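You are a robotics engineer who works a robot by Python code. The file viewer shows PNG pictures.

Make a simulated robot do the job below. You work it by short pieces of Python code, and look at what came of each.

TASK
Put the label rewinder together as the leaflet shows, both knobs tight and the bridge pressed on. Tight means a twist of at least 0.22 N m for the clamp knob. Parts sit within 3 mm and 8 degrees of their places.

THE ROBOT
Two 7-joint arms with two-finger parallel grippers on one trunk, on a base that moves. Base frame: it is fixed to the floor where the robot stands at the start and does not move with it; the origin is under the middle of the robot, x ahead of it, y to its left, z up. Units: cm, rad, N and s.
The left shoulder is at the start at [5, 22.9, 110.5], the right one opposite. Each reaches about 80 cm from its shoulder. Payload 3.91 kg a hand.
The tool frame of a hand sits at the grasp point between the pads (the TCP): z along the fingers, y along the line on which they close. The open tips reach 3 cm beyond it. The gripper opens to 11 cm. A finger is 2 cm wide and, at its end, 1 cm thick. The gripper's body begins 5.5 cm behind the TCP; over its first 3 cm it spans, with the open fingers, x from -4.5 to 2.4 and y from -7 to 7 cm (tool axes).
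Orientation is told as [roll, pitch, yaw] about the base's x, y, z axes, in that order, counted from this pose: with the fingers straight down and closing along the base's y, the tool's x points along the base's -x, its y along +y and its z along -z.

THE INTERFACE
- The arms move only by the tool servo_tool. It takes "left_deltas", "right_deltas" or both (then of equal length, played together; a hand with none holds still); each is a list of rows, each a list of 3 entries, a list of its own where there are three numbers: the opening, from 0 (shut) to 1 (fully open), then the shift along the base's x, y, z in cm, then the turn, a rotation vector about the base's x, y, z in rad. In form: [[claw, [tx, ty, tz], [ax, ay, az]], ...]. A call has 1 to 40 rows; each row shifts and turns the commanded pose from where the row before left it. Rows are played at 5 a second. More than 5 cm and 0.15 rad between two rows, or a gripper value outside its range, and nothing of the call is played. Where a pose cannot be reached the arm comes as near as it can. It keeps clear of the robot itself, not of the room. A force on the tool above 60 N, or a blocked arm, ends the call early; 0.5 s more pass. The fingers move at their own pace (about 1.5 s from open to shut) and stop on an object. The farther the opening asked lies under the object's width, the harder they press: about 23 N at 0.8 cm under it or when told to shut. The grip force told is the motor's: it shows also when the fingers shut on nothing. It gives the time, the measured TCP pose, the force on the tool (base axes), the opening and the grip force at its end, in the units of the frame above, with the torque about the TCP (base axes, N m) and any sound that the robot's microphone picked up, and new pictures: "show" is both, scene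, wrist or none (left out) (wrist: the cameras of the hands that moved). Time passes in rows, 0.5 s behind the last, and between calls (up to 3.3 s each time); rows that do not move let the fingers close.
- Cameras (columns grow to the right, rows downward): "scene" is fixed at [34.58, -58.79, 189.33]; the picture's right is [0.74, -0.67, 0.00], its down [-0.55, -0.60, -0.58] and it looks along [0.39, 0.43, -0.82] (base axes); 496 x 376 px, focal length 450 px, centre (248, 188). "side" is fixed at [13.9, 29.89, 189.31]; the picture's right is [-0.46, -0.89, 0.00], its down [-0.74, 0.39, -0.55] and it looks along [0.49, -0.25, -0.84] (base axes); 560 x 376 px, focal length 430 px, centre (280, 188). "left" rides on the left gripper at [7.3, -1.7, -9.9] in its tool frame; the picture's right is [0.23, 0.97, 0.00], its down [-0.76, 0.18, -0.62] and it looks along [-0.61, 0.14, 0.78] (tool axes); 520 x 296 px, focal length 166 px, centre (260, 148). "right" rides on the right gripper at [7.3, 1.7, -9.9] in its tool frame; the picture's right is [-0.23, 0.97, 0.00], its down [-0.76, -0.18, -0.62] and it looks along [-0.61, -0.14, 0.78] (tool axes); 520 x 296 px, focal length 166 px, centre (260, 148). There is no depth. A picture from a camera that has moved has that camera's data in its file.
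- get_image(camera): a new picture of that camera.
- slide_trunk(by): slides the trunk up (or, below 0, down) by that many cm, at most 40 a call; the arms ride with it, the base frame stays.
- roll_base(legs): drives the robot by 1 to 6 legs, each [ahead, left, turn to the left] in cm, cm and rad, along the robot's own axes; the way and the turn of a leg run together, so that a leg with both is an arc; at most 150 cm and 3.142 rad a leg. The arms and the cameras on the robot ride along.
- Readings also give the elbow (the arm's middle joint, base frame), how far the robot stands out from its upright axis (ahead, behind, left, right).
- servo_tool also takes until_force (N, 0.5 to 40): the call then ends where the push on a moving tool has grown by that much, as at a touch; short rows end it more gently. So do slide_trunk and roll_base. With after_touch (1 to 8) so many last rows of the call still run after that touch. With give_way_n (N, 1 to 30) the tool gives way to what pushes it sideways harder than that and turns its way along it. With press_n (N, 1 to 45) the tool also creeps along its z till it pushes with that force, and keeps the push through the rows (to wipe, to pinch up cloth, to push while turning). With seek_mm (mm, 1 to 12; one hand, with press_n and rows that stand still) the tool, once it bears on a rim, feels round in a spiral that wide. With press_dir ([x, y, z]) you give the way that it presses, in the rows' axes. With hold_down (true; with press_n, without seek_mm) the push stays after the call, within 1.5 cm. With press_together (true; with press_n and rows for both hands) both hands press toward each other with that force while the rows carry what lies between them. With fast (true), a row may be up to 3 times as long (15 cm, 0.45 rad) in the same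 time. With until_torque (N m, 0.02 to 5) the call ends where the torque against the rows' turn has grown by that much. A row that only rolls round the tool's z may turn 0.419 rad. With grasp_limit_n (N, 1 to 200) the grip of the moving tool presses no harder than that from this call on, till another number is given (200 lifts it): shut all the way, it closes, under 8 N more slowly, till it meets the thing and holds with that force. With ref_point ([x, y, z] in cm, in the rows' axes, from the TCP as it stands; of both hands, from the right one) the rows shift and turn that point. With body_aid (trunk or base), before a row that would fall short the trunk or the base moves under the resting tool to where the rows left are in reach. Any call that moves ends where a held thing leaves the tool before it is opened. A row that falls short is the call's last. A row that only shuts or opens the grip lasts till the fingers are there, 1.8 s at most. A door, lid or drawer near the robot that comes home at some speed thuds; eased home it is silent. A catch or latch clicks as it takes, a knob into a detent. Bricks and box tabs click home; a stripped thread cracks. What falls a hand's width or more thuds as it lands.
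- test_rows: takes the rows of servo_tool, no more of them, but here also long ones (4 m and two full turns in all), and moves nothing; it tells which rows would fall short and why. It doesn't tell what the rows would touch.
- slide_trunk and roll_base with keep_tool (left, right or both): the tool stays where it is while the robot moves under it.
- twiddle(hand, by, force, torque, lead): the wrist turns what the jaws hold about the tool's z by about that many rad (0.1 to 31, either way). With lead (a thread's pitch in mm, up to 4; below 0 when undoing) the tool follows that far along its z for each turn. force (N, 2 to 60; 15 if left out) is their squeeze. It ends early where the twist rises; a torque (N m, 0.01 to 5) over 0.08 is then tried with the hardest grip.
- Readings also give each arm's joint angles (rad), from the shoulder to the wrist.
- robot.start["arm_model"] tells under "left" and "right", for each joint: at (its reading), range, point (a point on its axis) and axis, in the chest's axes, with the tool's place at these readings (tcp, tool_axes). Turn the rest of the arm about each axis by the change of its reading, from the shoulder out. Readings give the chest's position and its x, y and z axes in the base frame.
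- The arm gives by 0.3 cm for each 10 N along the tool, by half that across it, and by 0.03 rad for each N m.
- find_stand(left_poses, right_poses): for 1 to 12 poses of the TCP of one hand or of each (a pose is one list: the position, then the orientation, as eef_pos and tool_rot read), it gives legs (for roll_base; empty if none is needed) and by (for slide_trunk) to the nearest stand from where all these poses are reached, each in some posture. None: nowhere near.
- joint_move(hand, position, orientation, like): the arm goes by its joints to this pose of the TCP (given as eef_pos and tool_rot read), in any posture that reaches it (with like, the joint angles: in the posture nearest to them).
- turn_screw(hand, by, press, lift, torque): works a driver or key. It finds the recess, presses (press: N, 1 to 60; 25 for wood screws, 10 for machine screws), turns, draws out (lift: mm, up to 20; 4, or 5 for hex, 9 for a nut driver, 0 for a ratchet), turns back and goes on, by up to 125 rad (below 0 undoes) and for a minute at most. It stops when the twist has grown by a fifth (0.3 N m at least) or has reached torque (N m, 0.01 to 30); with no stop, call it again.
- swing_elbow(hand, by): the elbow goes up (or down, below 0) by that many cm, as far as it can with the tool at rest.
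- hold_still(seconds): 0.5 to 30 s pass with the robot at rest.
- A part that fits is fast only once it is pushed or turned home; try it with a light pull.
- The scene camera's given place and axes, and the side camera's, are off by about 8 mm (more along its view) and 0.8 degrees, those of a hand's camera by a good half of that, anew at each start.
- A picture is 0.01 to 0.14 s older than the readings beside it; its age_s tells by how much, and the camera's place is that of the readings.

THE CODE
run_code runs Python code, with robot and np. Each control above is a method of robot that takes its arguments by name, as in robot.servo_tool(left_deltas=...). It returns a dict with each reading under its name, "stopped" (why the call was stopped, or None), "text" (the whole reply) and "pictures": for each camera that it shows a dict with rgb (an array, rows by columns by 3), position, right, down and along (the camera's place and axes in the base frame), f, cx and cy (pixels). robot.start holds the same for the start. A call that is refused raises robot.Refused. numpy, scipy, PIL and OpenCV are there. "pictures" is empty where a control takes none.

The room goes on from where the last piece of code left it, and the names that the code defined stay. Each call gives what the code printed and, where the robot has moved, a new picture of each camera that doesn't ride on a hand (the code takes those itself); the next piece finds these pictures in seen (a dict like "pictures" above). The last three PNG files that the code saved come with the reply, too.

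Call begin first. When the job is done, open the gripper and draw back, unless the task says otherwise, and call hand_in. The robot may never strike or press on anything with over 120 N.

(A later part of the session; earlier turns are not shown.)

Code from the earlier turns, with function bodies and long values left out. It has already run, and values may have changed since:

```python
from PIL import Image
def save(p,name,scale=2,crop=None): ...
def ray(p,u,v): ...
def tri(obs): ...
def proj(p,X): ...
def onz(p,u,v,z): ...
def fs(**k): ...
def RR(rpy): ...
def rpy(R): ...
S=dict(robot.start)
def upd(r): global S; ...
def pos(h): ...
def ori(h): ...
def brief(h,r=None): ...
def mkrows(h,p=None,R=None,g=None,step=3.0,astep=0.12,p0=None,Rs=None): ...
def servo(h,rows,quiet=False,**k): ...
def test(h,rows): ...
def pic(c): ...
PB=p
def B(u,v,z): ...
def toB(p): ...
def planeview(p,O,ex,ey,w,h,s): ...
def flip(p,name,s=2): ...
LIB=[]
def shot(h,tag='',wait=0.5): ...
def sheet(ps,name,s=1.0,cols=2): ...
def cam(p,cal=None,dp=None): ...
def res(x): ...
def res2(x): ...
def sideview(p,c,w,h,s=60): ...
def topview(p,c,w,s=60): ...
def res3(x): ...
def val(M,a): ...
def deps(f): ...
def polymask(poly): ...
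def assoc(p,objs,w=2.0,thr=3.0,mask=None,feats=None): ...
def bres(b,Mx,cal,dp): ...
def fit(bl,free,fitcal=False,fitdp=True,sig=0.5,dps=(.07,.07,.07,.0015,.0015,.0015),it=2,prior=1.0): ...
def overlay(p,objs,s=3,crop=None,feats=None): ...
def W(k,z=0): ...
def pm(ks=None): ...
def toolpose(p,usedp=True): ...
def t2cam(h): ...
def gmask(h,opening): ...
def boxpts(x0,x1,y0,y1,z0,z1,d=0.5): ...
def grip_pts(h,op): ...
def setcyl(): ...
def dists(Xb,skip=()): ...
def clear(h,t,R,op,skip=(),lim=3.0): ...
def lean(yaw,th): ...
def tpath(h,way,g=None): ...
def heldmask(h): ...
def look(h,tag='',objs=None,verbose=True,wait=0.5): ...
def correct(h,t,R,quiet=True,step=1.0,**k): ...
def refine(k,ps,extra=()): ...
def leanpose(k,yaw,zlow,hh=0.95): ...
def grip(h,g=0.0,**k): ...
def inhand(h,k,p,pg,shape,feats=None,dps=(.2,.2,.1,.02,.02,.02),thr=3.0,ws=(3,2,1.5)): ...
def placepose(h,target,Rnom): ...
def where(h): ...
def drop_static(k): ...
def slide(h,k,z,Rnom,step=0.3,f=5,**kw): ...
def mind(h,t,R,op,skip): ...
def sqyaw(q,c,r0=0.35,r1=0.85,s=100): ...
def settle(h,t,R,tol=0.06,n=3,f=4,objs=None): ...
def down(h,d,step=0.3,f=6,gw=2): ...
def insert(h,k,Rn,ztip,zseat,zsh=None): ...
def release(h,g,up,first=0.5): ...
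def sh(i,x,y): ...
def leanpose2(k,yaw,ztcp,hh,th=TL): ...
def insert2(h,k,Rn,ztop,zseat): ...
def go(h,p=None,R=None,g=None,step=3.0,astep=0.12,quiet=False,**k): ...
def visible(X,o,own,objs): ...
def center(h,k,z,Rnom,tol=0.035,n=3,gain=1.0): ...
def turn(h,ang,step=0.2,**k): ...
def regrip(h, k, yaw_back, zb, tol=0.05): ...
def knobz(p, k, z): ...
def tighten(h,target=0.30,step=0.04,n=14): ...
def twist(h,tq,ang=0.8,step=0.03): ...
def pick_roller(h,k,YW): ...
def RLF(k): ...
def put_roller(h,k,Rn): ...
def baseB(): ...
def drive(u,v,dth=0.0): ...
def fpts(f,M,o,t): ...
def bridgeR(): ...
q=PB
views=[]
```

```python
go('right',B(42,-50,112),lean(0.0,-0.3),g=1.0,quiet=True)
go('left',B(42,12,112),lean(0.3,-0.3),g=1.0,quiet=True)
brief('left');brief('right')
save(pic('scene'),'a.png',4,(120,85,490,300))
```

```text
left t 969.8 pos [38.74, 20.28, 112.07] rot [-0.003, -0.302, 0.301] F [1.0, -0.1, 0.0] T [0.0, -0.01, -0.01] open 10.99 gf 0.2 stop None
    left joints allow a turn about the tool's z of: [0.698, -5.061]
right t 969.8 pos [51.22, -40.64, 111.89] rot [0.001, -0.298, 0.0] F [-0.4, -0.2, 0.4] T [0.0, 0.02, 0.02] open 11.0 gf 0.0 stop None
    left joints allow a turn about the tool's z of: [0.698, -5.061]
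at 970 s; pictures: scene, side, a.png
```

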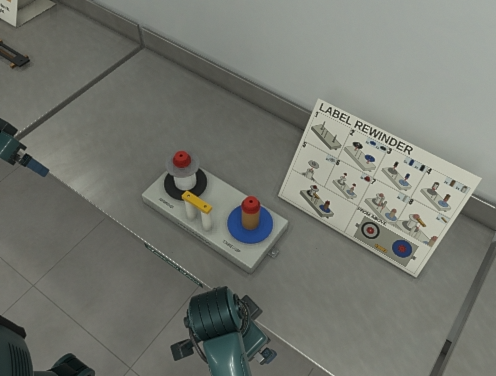

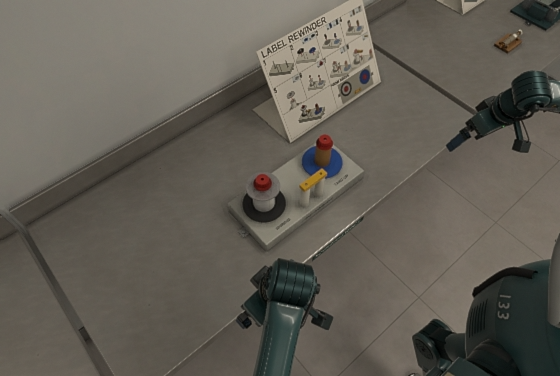

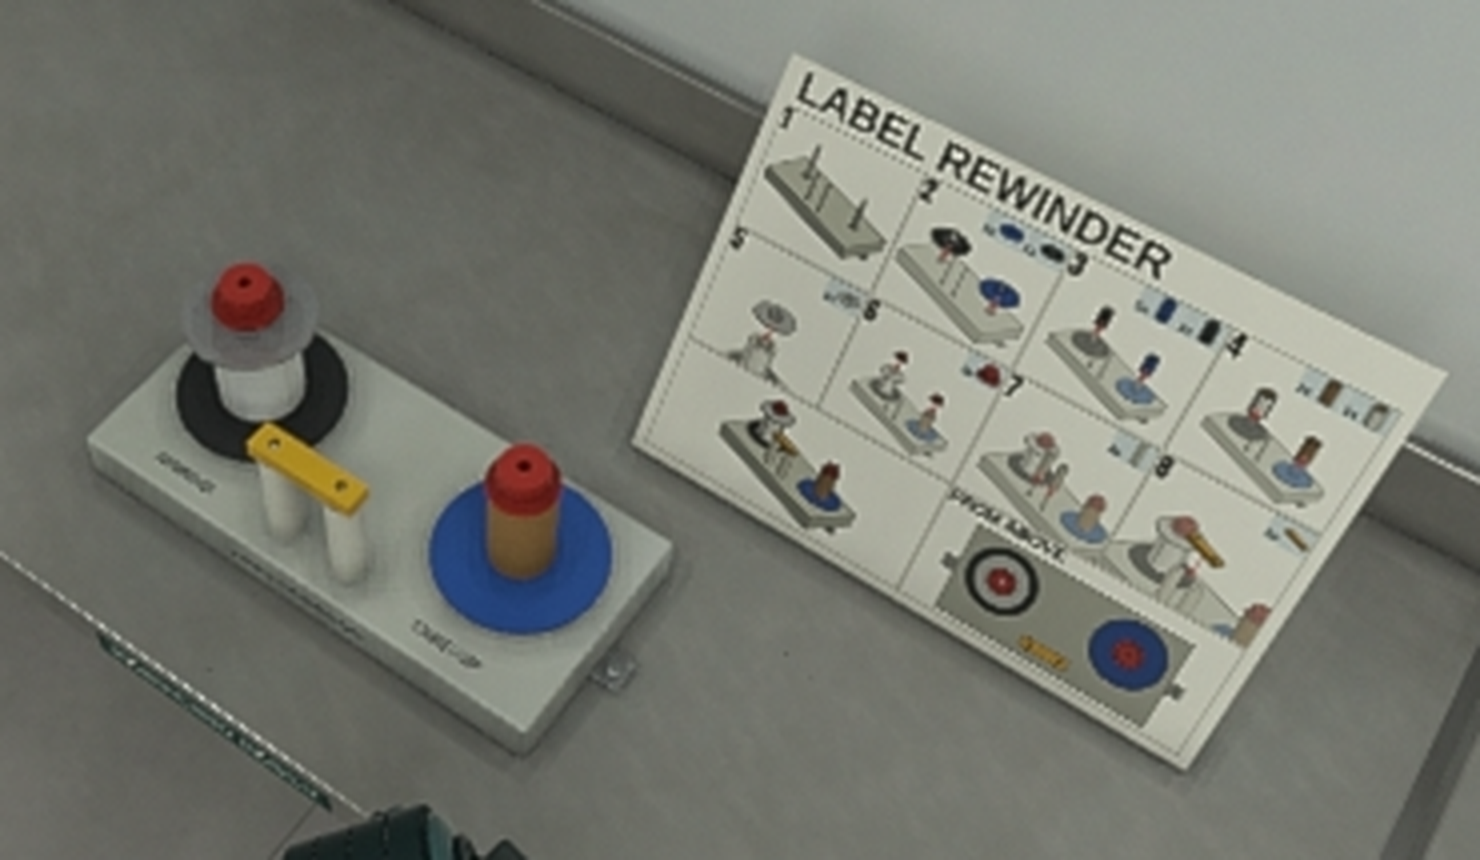

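Request:
hand_in()

```text
Handed in.
```

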